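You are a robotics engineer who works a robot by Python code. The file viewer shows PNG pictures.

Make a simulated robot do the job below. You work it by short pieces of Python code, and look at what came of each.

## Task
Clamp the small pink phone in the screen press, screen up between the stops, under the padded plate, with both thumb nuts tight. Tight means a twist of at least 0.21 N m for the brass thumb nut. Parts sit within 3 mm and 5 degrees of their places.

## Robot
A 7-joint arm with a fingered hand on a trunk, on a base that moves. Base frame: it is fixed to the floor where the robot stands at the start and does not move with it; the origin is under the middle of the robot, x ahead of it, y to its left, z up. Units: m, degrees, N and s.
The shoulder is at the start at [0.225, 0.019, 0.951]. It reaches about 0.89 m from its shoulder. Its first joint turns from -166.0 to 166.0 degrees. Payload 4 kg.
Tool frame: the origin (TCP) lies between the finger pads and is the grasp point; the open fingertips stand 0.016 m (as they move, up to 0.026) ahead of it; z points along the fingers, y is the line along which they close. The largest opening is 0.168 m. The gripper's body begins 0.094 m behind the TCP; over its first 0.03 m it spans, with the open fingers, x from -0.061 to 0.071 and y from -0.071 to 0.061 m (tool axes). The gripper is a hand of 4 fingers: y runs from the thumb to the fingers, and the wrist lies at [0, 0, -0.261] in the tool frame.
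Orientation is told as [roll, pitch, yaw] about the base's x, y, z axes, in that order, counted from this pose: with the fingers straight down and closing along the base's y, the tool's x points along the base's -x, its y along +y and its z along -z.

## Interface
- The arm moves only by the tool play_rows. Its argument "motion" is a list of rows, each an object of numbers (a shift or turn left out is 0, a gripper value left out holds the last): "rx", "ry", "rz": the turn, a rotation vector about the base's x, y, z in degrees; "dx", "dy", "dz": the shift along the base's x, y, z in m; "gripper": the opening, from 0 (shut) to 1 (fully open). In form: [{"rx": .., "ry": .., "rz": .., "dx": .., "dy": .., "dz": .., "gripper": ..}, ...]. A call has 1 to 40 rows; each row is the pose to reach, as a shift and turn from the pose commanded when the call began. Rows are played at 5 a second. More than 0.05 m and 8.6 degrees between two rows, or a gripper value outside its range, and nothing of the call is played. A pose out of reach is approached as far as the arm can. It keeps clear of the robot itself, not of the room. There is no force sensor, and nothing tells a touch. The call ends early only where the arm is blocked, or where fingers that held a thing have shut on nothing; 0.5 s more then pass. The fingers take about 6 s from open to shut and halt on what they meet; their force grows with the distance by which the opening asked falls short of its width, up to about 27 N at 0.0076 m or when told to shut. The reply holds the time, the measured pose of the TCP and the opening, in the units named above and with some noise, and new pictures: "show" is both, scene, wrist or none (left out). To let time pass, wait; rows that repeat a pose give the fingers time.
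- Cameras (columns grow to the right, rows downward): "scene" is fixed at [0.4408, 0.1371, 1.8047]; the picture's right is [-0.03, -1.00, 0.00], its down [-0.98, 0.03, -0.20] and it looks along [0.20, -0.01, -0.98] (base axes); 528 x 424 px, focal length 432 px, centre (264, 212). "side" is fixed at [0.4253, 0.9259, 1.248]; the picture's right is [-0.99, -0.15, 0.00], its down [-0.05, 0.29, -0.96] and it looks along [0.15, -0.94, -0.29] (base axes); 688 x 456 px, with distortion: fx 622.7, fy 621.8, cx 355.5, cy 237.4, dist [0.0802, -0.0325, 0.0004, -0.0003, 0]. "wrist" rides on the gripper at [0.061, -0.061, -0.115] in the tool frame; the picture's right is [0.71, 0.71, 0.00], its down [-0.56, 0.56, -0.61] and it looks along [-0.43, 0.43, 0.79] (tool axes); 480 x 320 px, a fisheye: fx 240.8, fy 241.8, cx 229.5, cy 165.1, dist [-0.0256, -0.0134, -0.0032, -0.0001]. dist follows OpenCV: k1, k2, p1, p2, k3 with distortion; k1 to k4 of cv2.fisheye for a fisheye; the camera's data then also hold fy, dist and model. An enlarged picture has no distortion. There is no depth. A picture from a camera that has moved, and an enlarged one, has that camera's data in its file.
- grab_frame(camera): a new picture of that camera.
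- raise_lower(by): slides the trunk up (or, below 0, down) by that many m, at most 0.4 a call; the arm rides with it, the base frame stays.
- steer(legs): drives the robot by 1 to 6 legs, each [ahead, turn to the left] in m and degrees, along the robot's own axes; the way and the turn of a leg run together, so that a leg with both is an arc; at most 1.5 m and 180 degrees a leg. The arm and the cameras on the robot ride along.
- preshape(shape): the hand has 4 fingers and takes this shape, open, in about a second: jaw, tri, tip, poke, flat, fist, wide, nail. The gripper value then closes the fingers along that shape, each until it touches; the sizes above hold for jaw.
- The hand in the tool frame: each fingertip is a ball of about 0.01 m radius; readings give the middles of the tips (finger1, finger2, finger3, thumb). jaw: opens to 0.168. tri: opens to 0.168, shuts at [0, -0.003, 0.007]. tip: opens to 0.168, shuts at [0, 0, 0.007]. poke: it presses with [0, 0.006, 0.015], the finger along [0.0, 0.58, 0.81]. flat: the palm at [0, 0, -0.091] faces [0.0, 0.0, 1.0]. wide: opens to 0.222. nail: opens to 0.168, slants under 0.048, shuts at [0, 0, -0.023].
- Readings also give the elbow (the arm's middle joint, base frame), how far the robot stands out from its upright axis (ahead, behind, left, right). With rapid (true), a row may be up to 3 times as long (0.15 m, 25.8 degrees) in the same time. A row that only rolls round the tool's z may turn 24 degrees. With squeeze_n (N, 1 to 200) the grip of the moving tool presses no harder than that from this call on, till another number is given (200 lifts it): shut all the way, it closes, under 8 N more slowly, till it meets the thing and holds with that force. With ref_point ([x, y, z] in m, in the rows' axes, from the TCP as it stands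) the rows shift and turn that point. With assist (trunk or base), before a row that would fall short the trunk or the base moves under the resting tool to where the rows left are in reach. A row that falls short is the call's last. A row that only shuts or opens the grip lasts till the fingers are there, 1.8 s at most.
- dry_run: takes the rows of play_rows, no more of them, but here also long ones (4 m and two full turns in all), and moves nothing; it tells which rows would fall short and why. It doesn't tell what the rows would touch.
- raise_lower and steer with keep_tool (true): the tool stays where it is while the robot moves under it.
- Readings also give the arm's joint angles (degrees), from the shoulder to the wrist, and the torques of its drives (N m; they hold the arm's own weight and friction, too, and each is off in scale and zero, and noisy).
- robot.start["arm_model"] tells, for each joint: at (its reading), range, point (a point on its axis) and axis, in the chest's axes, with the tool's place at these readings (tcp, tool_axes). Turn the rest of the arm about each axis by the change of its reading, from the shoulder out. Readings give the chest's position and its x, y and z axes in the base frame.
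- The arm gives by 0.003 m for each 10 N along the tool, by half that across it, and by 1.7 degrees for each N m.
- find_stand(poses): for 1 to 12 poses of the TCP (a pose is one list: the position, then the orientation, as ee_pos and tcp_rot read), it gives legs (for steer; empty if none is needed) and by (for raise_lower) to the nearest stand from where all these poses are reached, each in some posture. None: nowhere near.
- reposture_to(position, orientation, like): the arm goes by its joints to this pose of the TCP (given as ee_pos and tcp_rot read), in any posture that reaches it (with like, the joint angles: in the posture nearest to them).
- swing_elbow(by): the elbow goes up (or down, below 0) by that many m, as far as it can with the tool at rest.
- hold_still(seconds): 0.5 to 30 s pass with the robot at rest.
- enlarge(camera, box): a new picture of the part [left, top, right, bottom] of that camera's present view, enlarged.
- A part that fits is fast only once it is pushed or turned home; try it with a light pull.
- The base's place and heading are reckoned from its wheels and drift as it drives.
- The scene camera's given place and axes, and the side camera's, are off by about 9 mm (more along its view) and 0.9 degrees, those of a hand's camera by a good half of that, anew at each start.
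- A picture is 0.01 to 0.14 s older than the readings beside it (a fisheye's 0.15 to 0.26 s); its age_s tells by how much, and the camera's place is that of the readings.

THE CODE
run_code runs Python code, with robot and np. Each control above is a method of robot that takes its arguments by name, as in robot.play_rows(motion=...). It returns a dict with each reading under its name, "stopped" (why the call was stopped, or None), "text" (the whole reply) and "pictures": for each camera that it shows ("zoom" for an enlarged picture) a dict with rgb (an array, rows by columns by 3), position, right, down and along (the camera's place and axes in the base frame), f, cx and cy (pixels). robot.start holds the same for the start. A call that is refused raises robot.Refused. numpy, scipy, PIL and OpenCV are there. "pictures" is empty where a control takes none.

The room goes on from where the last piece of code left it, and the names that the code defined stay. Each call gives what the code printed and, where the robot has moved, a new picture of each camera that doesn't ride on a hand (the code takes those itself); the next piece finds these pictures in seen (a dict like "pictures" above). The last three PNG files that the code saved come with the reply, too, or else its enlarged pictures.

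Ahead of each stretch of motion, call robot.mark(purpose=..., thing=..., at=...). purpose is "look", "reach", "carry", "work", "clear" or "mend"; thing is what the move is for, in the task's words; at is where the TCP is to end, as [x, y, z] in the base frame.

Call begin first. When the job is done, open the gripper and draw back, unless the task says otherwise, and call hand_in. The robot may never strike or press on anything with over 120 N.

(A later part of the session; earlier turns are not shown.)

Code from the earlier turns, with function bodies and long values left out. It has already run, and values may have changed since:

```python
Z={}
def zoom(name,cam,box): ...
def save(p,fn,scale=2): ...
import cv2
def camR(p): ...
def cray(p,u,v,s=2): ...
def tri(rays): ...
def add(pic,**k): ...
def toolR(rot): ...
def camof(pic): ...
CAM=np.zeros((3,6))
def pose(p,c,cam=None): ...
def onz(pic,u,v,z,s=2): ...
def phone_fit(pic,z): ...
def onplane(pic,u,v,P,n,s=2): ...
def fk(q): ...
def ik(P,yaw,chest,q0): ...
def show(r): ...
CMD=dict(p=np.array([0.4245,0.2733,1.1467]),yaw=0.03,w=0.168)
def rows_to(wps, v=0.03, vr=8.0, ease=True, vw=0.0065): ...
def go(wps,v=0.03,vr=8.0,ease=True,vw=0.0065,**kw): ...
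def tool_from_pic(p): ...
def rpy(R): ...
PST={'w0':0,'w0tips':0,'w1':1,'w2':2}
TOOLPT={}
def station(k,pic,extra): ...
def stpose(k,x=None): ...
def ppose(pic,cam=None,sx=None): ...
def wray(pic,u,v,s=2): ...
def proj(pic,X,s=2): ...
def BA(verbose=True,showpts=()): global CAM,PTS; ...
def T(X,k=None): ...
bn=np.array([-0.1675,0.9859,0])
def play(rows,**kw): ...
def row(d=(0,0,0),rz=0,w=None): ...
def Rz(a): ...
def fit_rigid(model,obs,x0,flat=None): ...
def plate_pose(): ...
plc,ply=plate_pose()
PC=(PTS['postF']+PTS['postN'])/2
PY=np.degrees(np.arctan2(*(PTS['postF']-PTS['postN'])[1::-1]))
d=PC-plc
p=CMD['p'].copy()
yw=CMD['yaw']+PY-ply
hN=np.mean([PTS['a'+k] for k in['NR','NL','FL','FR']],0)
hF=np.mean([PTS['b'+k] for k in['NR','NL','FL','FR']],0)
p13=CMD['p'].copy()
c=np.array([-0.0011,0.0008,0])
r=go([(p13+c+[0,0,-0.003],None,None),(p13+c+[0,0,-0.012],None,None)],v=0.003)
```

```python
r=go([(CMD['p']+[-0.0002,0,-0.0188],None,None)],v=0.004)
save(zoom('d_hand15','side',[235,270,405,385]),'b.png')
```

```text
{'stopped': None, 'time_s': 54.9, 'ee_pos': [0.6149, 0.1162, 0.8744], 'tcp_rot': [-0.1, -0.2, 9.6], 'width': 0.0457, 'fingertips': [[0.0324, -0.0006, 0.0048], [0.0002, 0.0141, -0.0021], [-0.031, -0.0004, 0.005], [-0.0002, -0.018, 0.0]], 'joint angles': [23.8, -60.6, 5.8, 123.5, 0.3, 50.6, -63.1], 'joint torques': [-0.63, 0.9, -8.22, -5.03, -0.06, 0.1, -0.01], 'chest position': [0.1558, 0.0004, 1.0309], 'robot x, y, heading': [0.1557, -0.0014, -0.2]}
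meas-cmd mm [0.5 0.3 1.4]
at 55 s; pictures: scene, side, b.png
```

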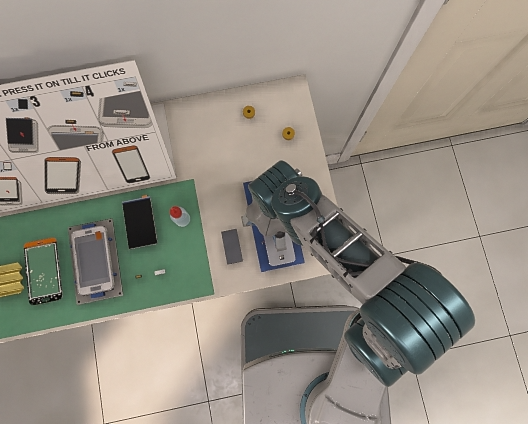

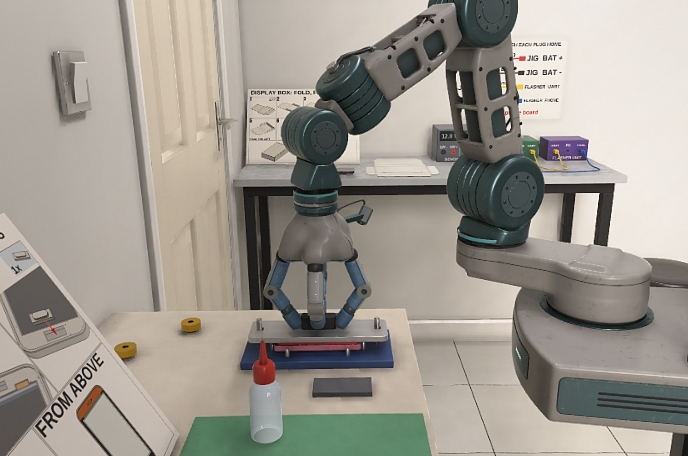

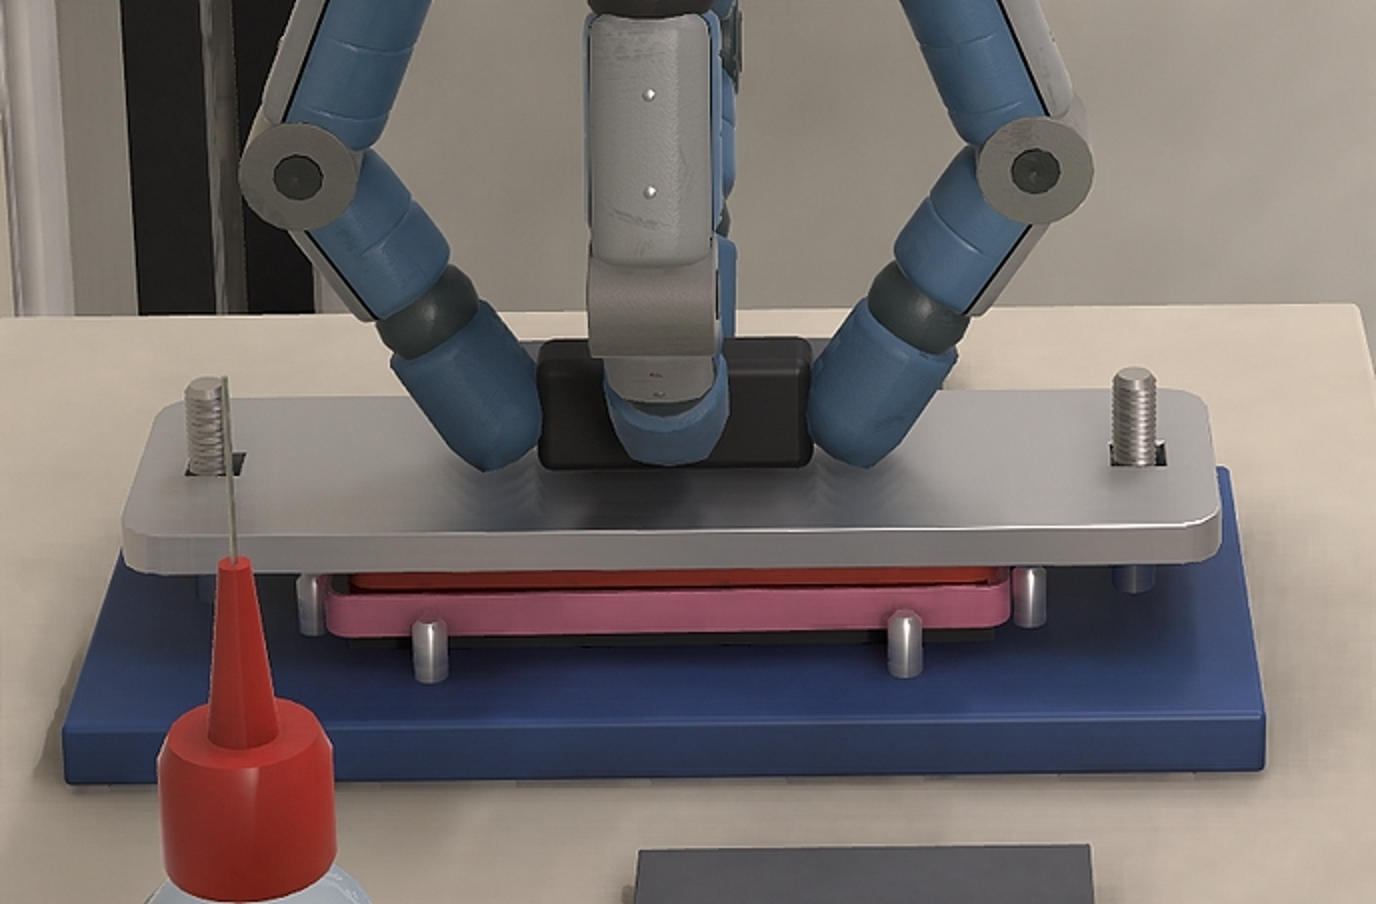

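```python
p=CMD['p'].copy()
robot.mark(purpose='clear',thing='padded plate',at=list(p+[0,0,0.03]))
r=play([row(w=0.062)],squeeze_n=200)
ft=np.array(r['fingertips']);rad=np.linalg.norm(ft[:,:2],axis=1);print(rad)
if rad[[0,2]].min()>0.037 and rad[[1,3]].min()>0.022:
    g=np.r_[PTS['nut2'][:2],0.8355]
    robot.mark(purpose='reach',thing='brass thumb nut',at=list(g))
    r=go([(p+[0,0,0.024],None,None),(p+[0.02,-0.005,0.038],15,None),(np.array([0.76,0.085,0.905]),55,0.052),(g+[-0.012,0.002,0.045],71,0.046),(g+[0,0,0.022],71,0.046),(g+[0,0,0.003],71,0.046)],v=0.016,vr=7)
    save(zoom('w16','wrist',[110,40,350,280]),'a.png')
    save(zoom('d_hand16','side',[105,270,275,385]),'b.png')
```

```text
{'stopped': None, 'time_s': 56.5, 'ee_pos': [0.616, 0.116, 0.8748], 'tcp_rot': [0.0, -0.3, 9.6], 'width': 0.0634, 'fingertips': [[0.0423, -0.0001, 0.0064], [0.0004, 0.0403, 0.007], [-0.0421, -0.0006, 0.0069], [-0.0002, -0.039, 0.0075]], 'joint angles': [23.8, -60.5, 5.7, 123.3, 0.2, 50.7, -63.1], 'joint torques': [-0.56, 0.61, -7.09, -3.71, -0.07, 0.22, 0.03], 'chest position': [0.1556, 0.0003, 1.0308], 'robot x, y, heading': [0.1557, -0.0014, -0.2]}
meas-cmd mm [1.6 0.1 1.8]
[0.0423 0.0403 0.0421 0.039 ]
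{'stopped': None, 'time_s': 60.9, 'ee_pos': [0.8275, 0.0702, 0.8366], 'tcp_rot': [0.1, 0.0, 71.0], 'width': 0.0461, 'fingertips': [[0.0319, 0.0, 0.0064], [0.0001, 0.0321, 0.0061], [-0.0316, -0.0002, 0.0057], [0.0, -0.0328, 0.0074]], 'joint angles': [23.2, -39.6, 43.7, 72.6, -0.2, 63.7, -144.3], 'joint torques': [-0.69, 0.52, -17.36, -6.0, 0.03, -0.02, 0.05], 'chest position': [0.1566, -0.0013, 1.0292], 'robot x, y, heading': [0.1557, -0.0014, -0.2]}
meas-cmd mm [-0.7 -1.2 -1.9]
at 61 s; pictures: scene, side, a.png, b.png
```

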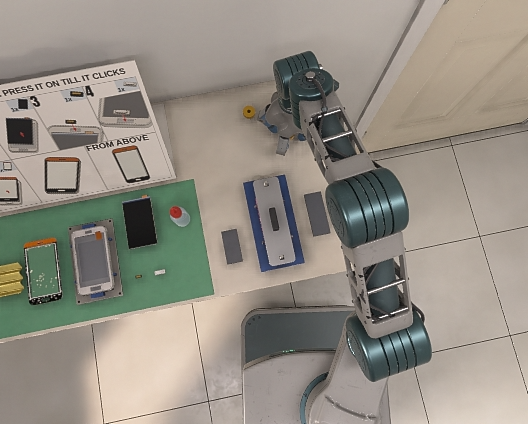

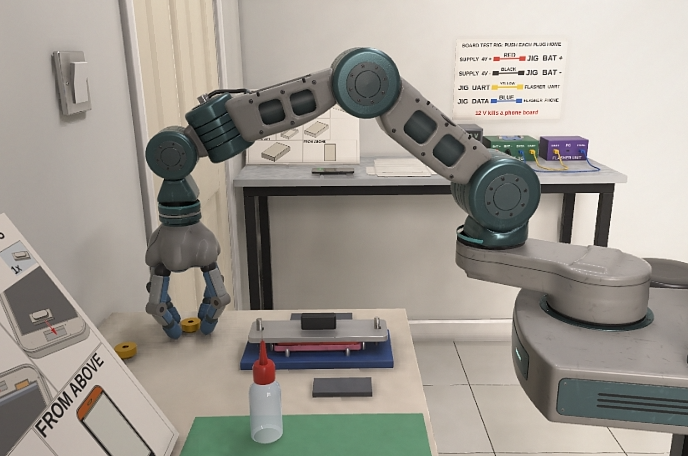

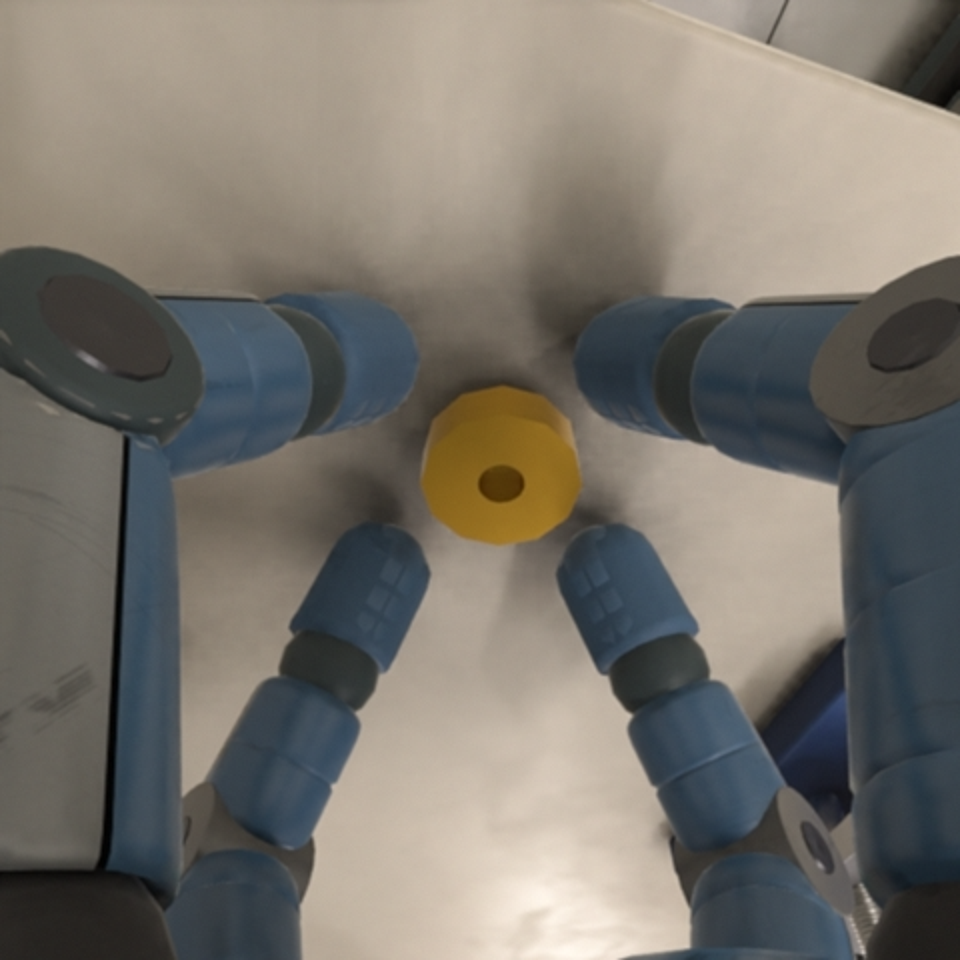

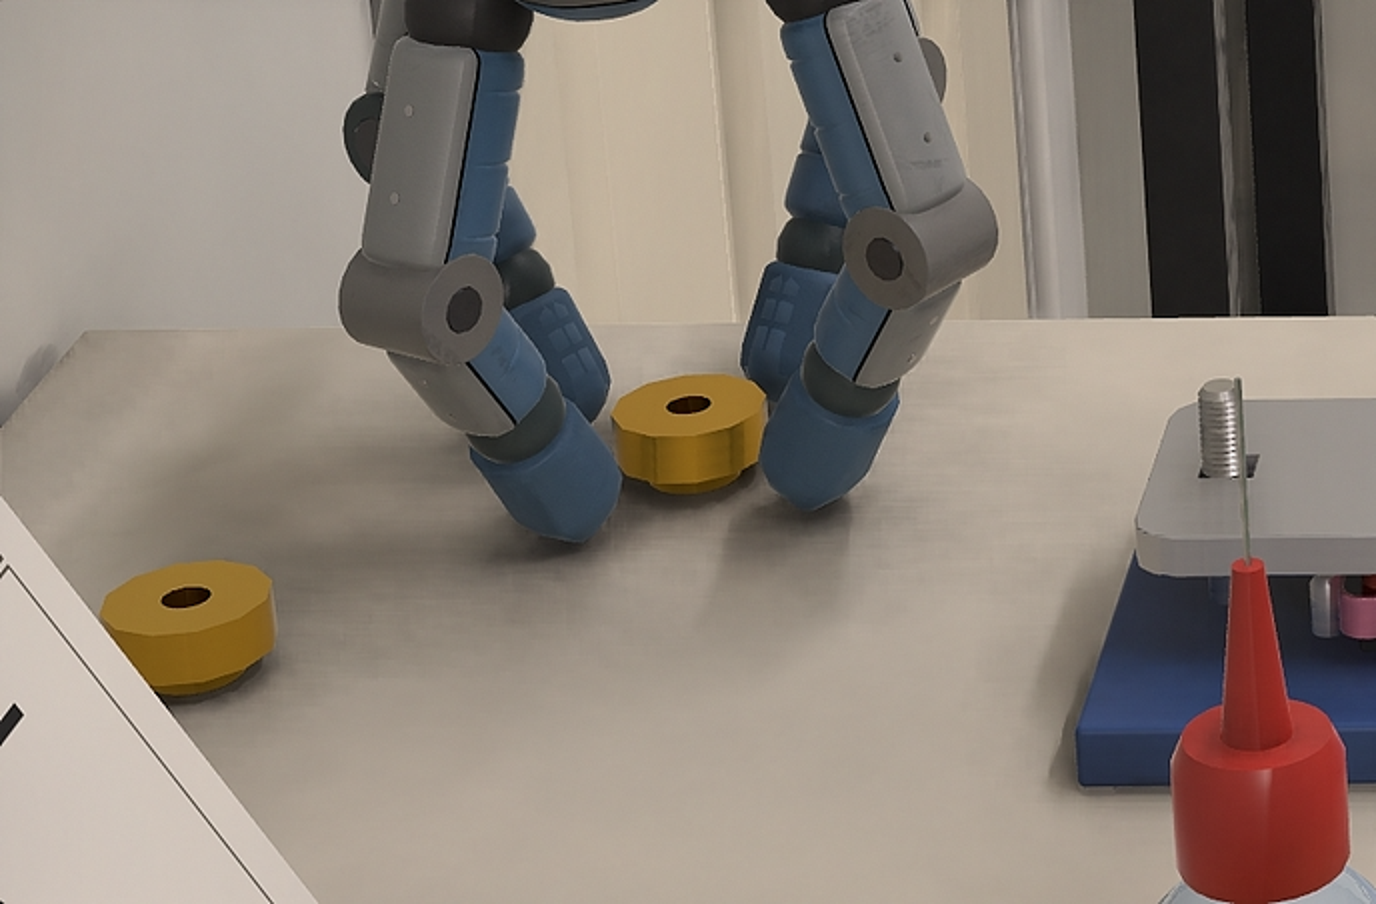

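```python
station(16,'w16',[(r['ee_pos'],r['tcp_rot'])])
add('w16',nut2=(501,483))
for n,t in zip(['t16f1','t16f2','t16f3','t16th'],r['fingertips']): TOOLPT[n]=(16,np.array(t))
add('w16',t16f1=(641,363),t16f2=(607,574),t16f3=(380,573),t16th=(354,360));add('d_hand16',t16f3=(567,488),t16f2=(814,457))
BA(False);print(T(PTS['nut2']),PTS['nut2'],PTS['nut1'],stpose(16)[0]-CMD['p'],np.c_[CAM[:,:3]*1000,np.degrees(CAM[:,3:])].round(2))
ax=np.array([np.cos(np.radians(9.6)),np.sin(np.radians(9.6)),0])
for n,uv,z in[('tab',(655,274),.8188),('tab',(100,378),.8188),('skirt foot',(775,650),0),('door foot',(950,600),0)]: print(n,(onz('s_wall',*uv,z)-PTS['nut1'])@ax)
# wall/door-frame junction: a vertical line seen by both cameras
def vplane(pic,a,b):
    o,d1=wray(pic,*a);_,d2=wray(pic,*b);n=np.cross(d1,d2);return n/np.linalg.norm(n),o
n1,o1=vplane('s_wall',(806,604),(1054,128));n2,o2=vplane('d_wall',(770,5),(834,585))
X=np.linalg.solve(np.array([n1,n2,[0,0,1]]),[n1@o1,n2@o2,0.8]);print('wall',X,(X-PTS['nut1'])@ax)
print('nut dia',np.linalg.norm(onz('w16',421,478,PTS['nut2'][2])-onz('w16',582,479,PTS['nut2'][2])))
o,d=wray('d_nuts',1023,262);h=np.r_[d[:2],0];h/=np.linalg.norm(h)
print(onplane('d_nuts',1025,310,PTS['nut2']-0.015*h,h),onplane('d_nuts',1028,383,PTS['nut2']-0.015*h,h),onplane('d_nuts',1030,399,PTS['nut2']-0.009*h,h))
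```

```text
[ 0.0011 -0.0002  0.0035] [0.8279 0.0705 0.8334] [0.8858 0.1629 0.8335] [-0.0001  0.0002 -0.0016] [[-9.22 -2.35  5.25 -0.25  0.29  0.4 ]
 [-9.8  -1.28 11.66 -0.02  0.02  0.31]
 [-2.71 -0.89  5.9   0.44 -0.32 -0.31]]
tab 0.0741389548047078
tab 0.07445789350808477
skirt foot 0.06533242496825156
door foot 0.08145959931202146
wall [ 1.0287 -0.1968  0.8   ] 0.08091001637089508
nut dia 0.02904976857402092
[0.8219 0.0842 0.8334] [0.8223 0.0844 0.8232] [0.8247 0.0789 0.8182]
at 61 s; pictures: none, as the robot has not moved
```

```python
d=PTS['nut2']-stpose(16)[0];d[2]=-0.001
r=play([row(d,w=0.040),row(d,w=0.0)],squeeze_n=12)
save(zoom('w17','wrist',[190,110,290,210]),'a.png')
if 0.024<r['width']<0.032:
    p=CMD['p'].copy();q=np.r_[PTS['postN'][:2],PTS['postN'][2]+0.0185+0.007]
    robot.mark(purpose='carry',thing='brass thumb nut',at=list(q-[0,0,0.008]))
    d=q-p;d[2]=0
    r=go([(p+[0,0,0.02],None,None),(p+0.1*d+[0,0,0.058],76,None),(p+0.3*d+[0,0,0.076],86,None),(p+0.9*d+[0,0,0.074],112,None),(q,116,None)],v=0.022)
    save(zoom('w18','wrist',[110,40,350,280]),'b.png')
    save(zoom('d_hand18','side',[320,275,434,350]),'c.png')
```

```text
{'stopped': None, 'time_s': 62.7, 'ee_pos': [0.8277, 0.0718, 0.8368], 'tcp_rot': [0.1, 0.0, 71.0], 'width': 0.0247, 'fingertips': [[0.0198, -0.0003, 0.0061], [-0.0004, 0.0216, 0.0064], [-0.021, -0.0008, 0.0064], [-0.0008, -0.0192, 0.0056]], 'joint angles': [23.2, -39.7, 43.8, 72.7, -0.1, 63.5, -144.4], 'joint torques': [-0.34, 0.42, -17.15, -6.14, -0.01, 0.05, 0.03], 'chest position': [0.1566, -0.0014, 1.0291], 'robot x, y, heading': [0.1557, -0.0014, -0.2]}
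meas-cmd mm [-0.3  1.5 -0.7]
{'stopped': None, 'time_s': 66.8, 'ee_pos': [0.5327, 0.1021, 0.8974], 'tcp_rot': [-0.2, 0.0, 116.0], 'width': 0.0247, 'fingertips': [[0.0198, -0.0003, 0.0061], [-0.0004, 0.0216, 0.0064], [-0.021, -0.0008, 0.0064], [-0.0008, -0.0192, 0.0056]], 'joint angles': [35.4, -82.8, -5.0, 130.3, 0.0, 54.5, -158.6], 'joint torques': [0.21, 0.77, -7.03, -6.05, -0.05, 0.13, 0.04], 'chest position': [0.1565, -0.0015, 1.0291], 'robot x, y, heading': [0.1557, -0.0014, -0.2]}
meas-cmd mm [ 0.3  1.  -0.4]
at 67 s; pictures: scene, side, a.png, b.png, c.png
```

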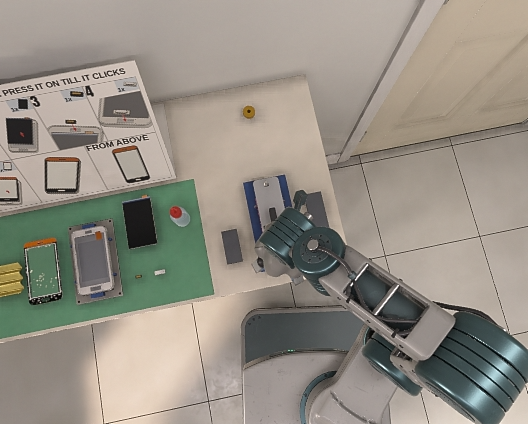

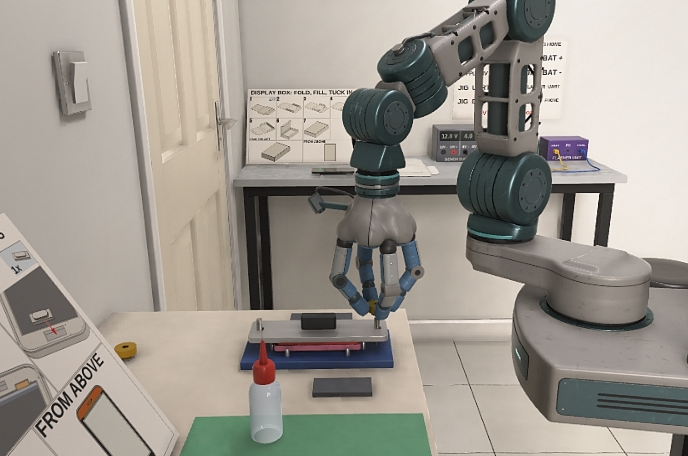

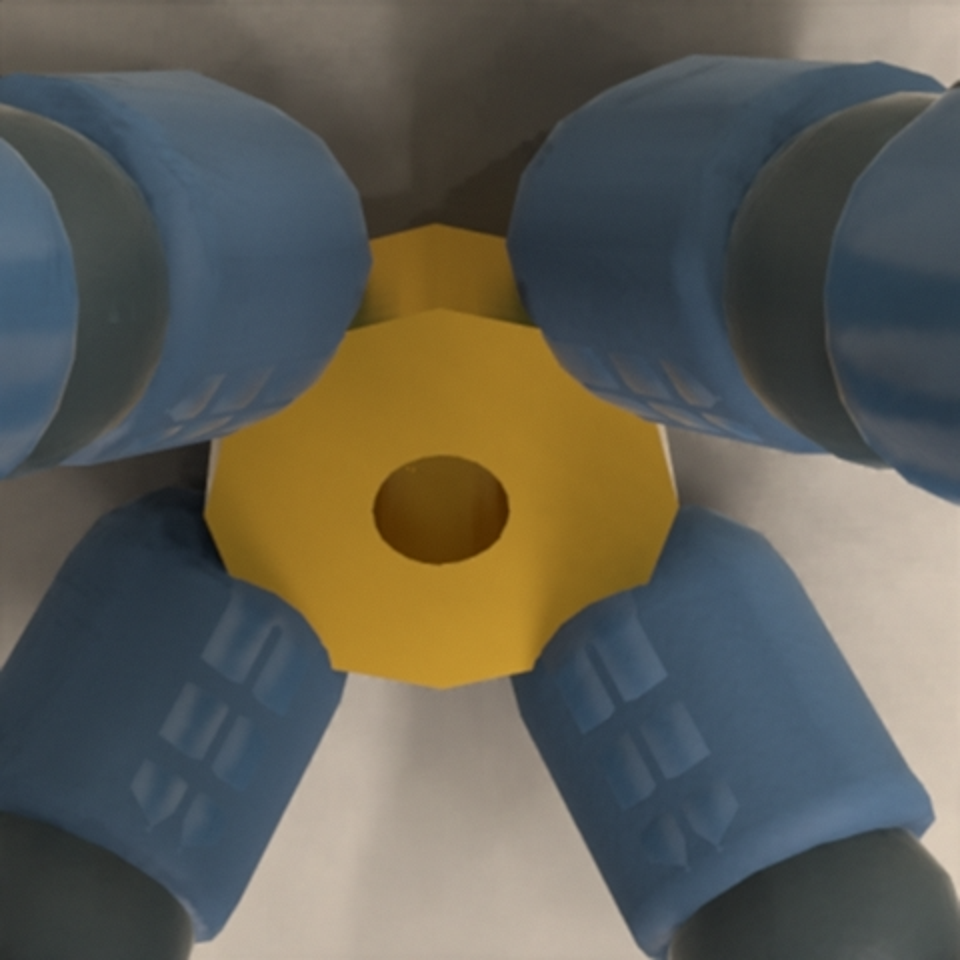

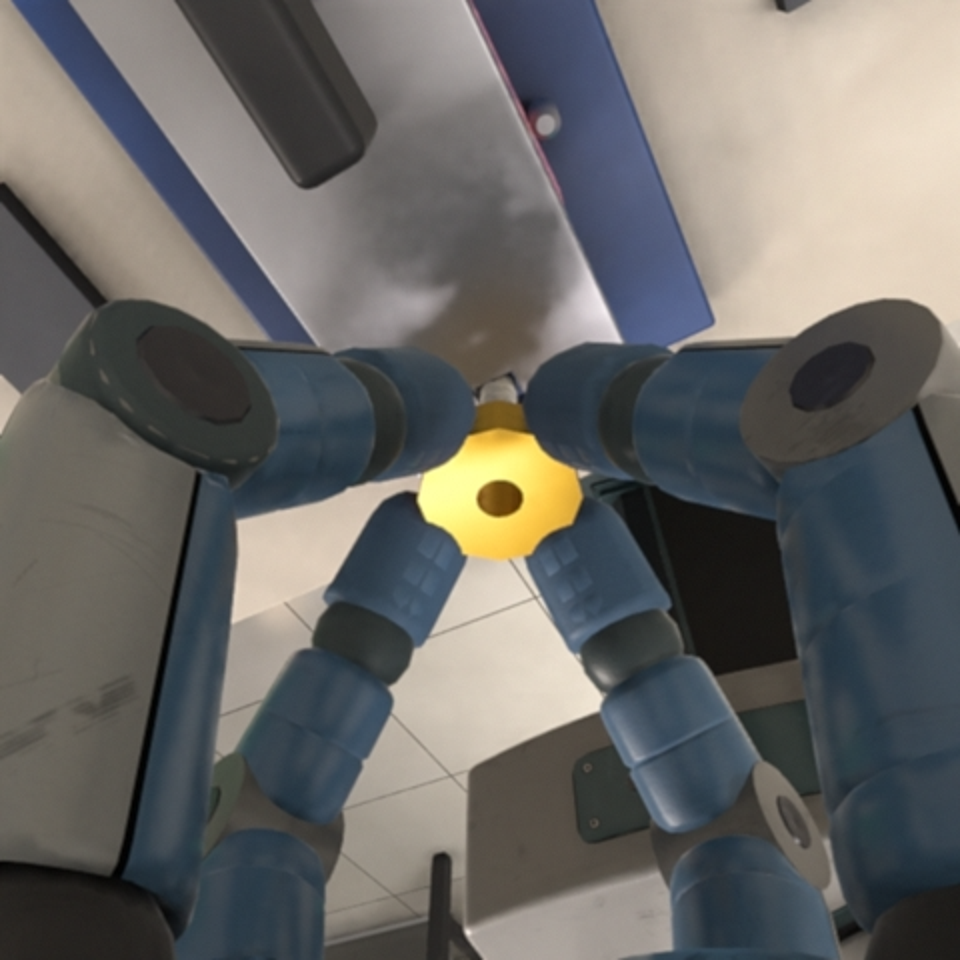

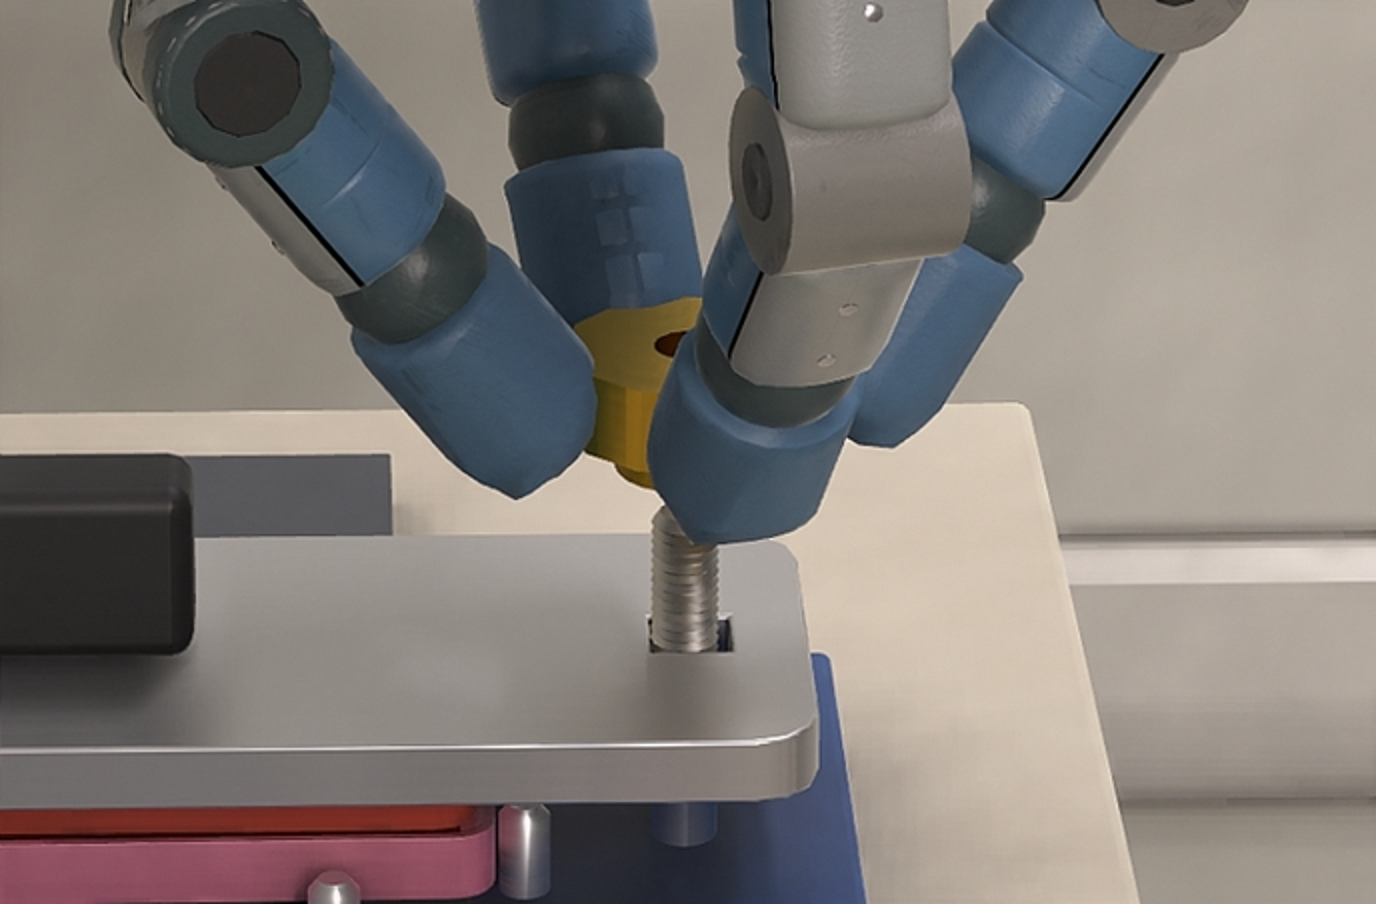

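```python
station(18,'w18',[(r['ee_pos'],r['tcp_rot'])])
add('w18',F=(546,125),baseNR=(714,323),n18=(500,498));add('d_hand18',n18=(691,343))
BA(False);print((PTS['n18']-PTS['postN'])*1000,T(PTS['n18'])*1000,(stpose(18)[0]-CMD['p'])*1000,rpy(stpose(18)[1]),proj('w18',PTS['postN']-[0,0,0.012]),PTS['postN'])
print('plate top',onplane('d_hand18',690,634,PTS['postN'],bn))
save(zoom('w18b','wrist',[190,110,290,210]),'a.png');PST['w18b']=18
print(proj('w18b',PTS['postN']-[0,0,0.012]),proj('w18b',PTS['n18']))
```

```text
[-0.5862  0.2872 21.7582] [-0.5266  1.627   3.1077] [ 0.8114  0.2334 -0.5059] [ -0.1875   0.0184 116.0264] [498.4579 402.9233] [0.5321 0.1008 0.8724]
plate top [0.5315 0.1007 0.8564]
[436.6075 235.71  ] [441.4454 510.9379]
at 67 s; pictures: a.png
```

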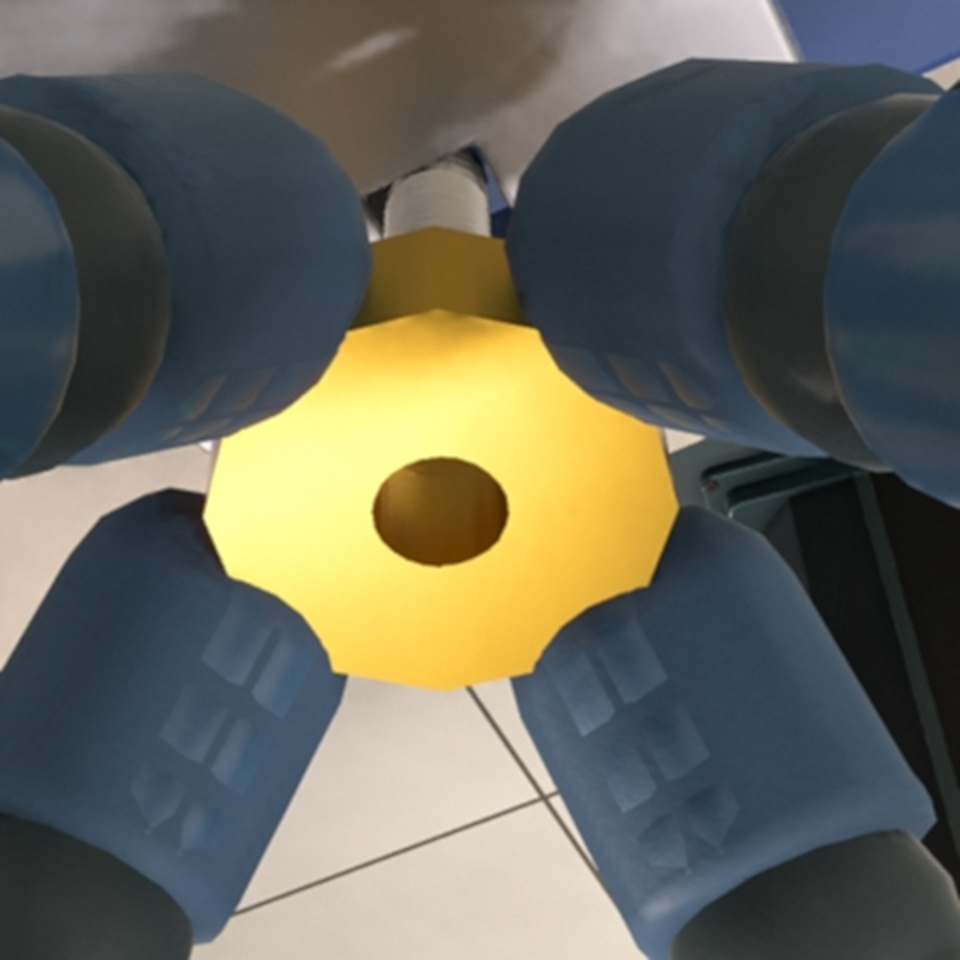

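```python
p18=CMD['p'].copy();c=np.array([0.0006,-0.0003,0])
r=go([(p18+c+[0,0,-0.003],None,None),(p18+c+[0,0,-0.0105],None,None)],v=0.0025)
save(zoom('w19','wrist',[190,110,290,210]),'a.png')
save(zoom('d_hand19','side',[320,275,434,350]),'c.png')
```

```text
{'stopped': None, 'time_s': 68.3, 'ee_pos': [0.5338, 0.1014, 0.8867], 'tcp_rot': [-0.2, 0.0, 116.0], 'width': 0.0247, 'fingertips': [[0.0198, -0.0003, 0.0061], [-0.0004, 0.0216, 0.0064], [-0.021, -0.0008, 0.0064], [-0.0008, -0.0192, 0.0056]], 'joint angles': [35.4, -82.5, -3.7, 131.2, -0.1, 52.3, -158.7], 'joint torques': [-0.74, 0.39, -7.23, -5.37, 0.01, 0.0, 0.05], 'chest position': [0.1566, -0.0014, 1.0291], 'robot x, y, heading': [0.1557, -0.0014, -0.2]}
meas-cmd mm [ 0.8  0.6 -0.6]
at 68 s; pictures: scene, side, a.png, c.png
```

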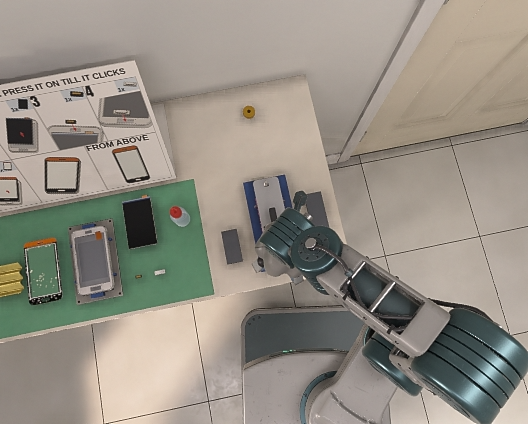

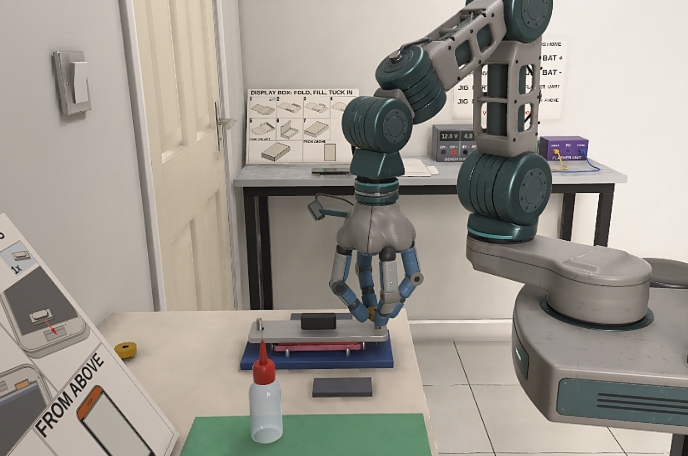

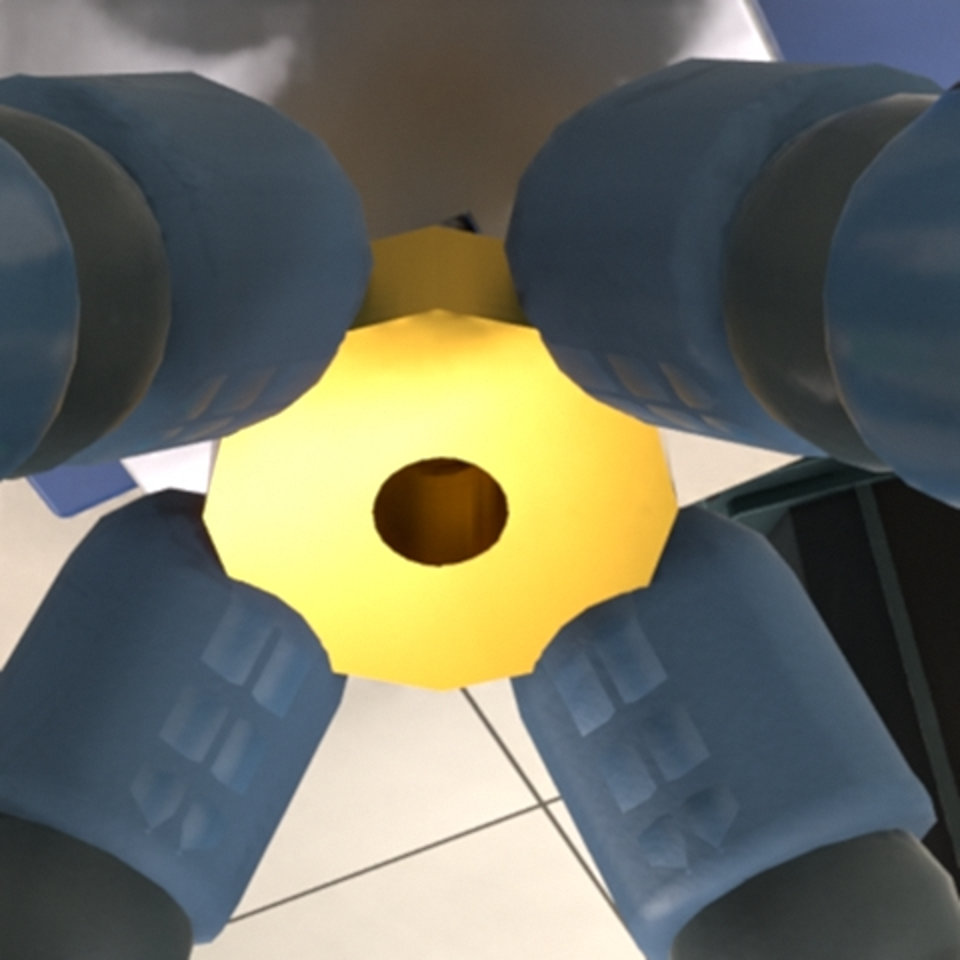

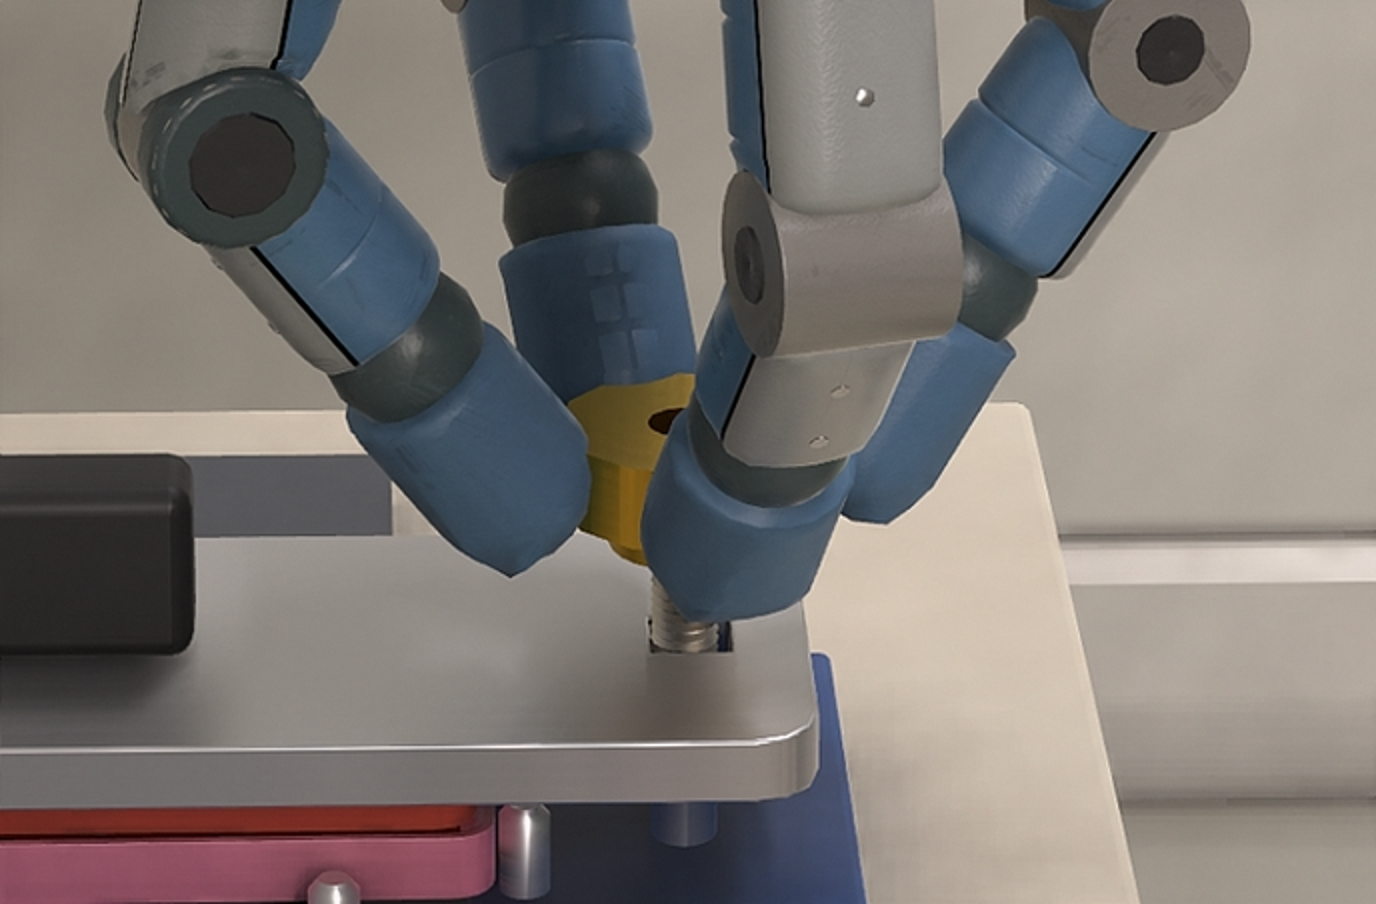

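```python
def track(a,b,box):
    A=cv2.cvtColor(Z[a]['rgb'],cv2.COLOR_RGB2GRAY);B=cv2.cvtColor(Z[b]['rgb'],cv2.COLOR_RGB2GRAY)
    A=cv2.resize(A,None,fx=2,fy=2,interpolation=cv2.INTER_CUBIC);B=cv2.resize(B,None,fx=2,fy=2,interpolation=cv2.INTER_CUBIC)
    m=cv2.matchTemplate(B,A[box[1]:box[3],box[0]:box[2]],cv2.TM_CCOEFF_NORMED);_,s,_,l=cv2.minMaxLoc(m)
    return l[0]-box[0],l[1]-box[1],round(s,2)
pxmm=(proj('d_hand19',PTS['postN'])-proj('d_hand19',PTS['postN']+[0,0,0.01]))[1]/10;print(pxmm)
r=go([(CMD['p']+[0,0,-0.0035],None,None)],v=0.002)
save(zoom('w20','wrist',[190,110,290,210]),'a.png')
save(zoom('d_hand20','side',[320,275,434,350]),'c.png')
print(track('d_hand19','d_hand20',(560,360,720,520)))
```

```text
7.751179113418038
{'stopped': None, 'time_s': 69.3, 'ee_pos': [0.5334, 0.1017, 0.882], 'tcp_rot': [-0.2, 0.0, 116.0], 'width': 0.0247, 'fingertips': [[0.0198, -0.0003, 0.0061], [-0.0004, 0.0216, 0.0064], [-0.021, -0.0008, 0.0064], [-0.0008, -0.0192, 0.0056]], 'joint angles': [35.4, -82.6, -3.3, 131.7, 0.0, 51.4, -158.7], 'joint torques': [-0.71, 0.86, -7.06, -5.5, 0.08, 0.33, -0.01], 'chest position': [0.1566, -0.0013, 1.0292], 'robot x, y, heading': [0.1557, -0.0014, -0.2]}
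meas-cmd mm [ 0.4  0.9 -1.8]
(5, 33, 0.98)
at 69 s; pictures: scene, side, a.png, c.png
```

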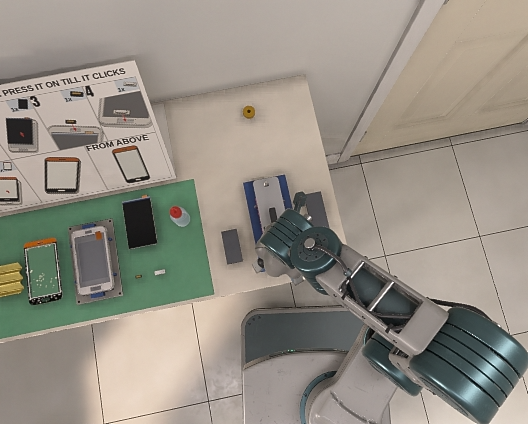

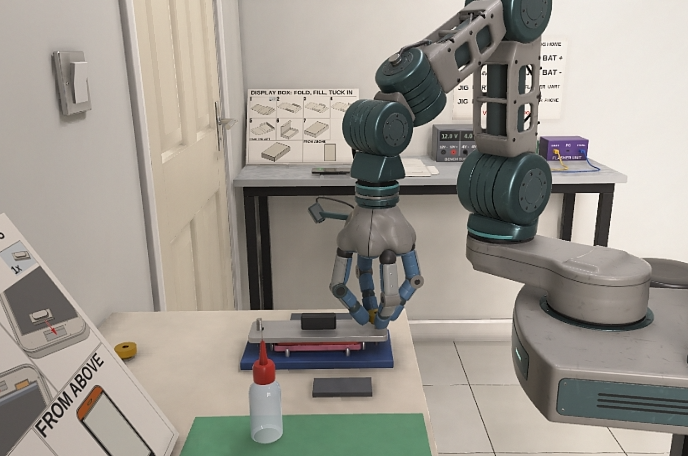

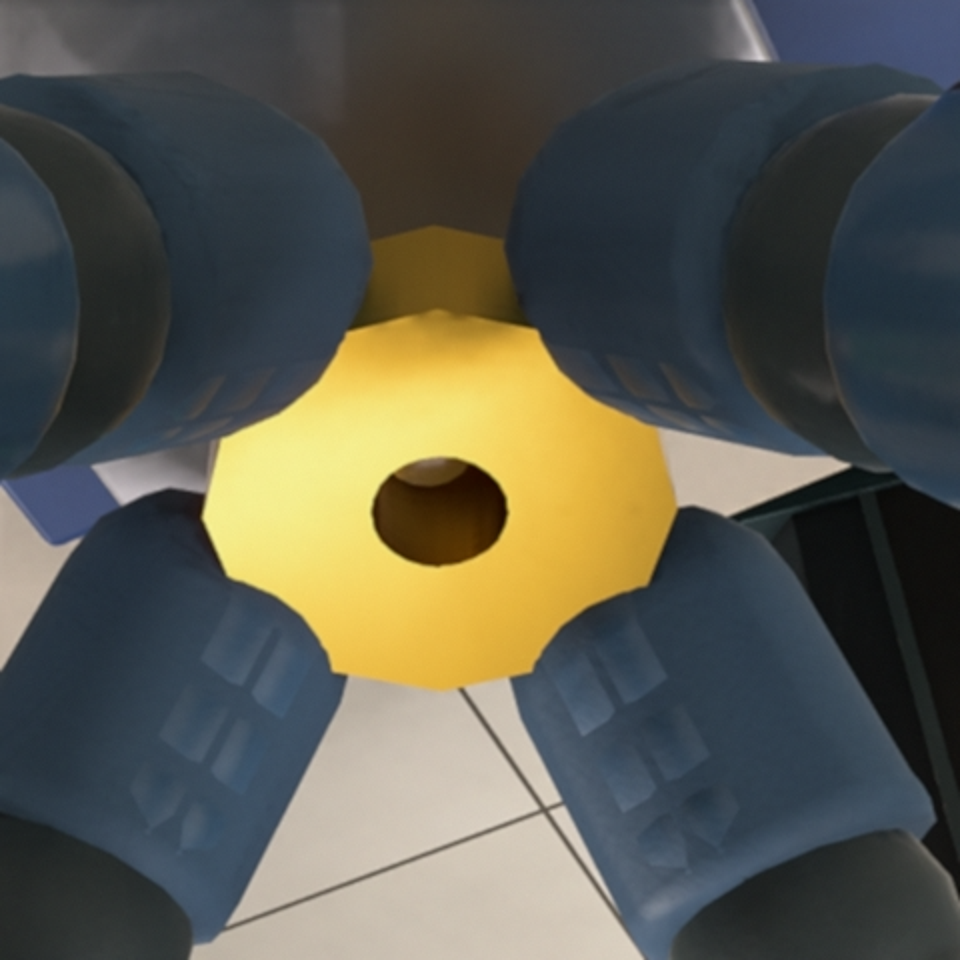

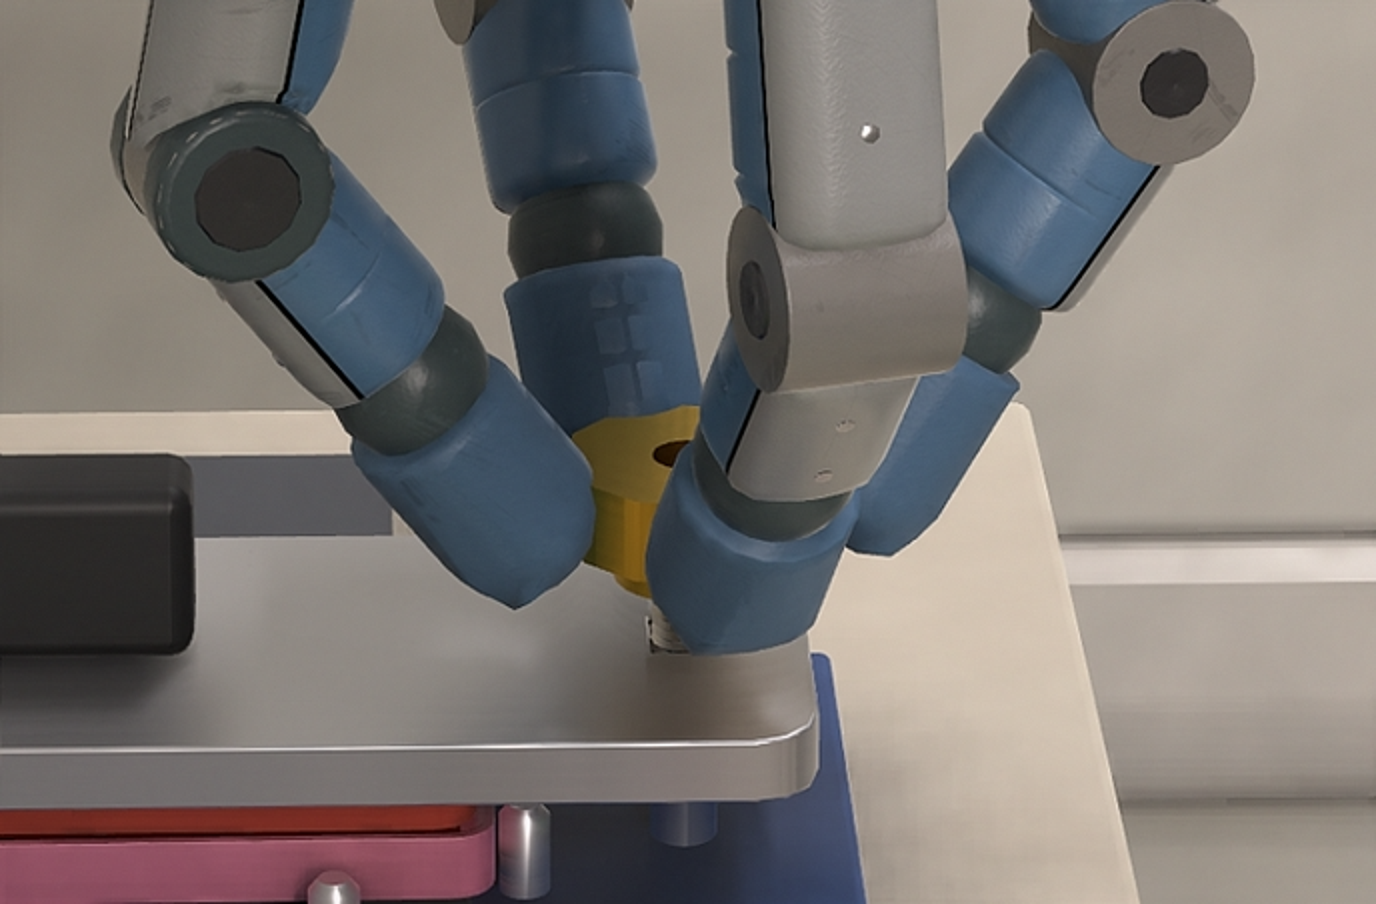

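```python
r=go([(CMD['p']+[0,0,-0.004],None,None)],v=0.002)
save(zoom('w21','wrist',[190,110,290,210]),'a.png')
save(zoom('d_hand21','side',[320,275,434,350]),'c.png')
print(track('d_hand19','d_hand21',(560,360,720,520)))
```

```text
{'stopped': None, 'time_s': 70.1, 'ee_pos': [0.5338, 0.1011, 0.8803], 'tcp_rot': [-0.2, 0.0, 116.0], 'width': 0.0247, 'fingertips': [[0.0198, -0.0003, 0.0061], [-0.0004, 0.0216, 0.0064], [-0.021, -0.0008, 0.0064], [-0.0008, -0.0192, 0.0056]], 'joint angles': [35.3, -82.6, -2.9, 132.0, 0.0, 50.7, -158.6], 'joint torques': [-0.71, 0.72, -6.66, -4.87, -0.02, 0.41, 0.05], 'chest position': [0.1566, -0.0013, 1.0292], 'robot x, y, heading': [0.1557, -0.0014, -0.2]}
meas-cmd mm [0.8 0.3 0.5]
(1, 59, 0.96)
at 70 s; pictures: scene, side, a.png, c.png
```

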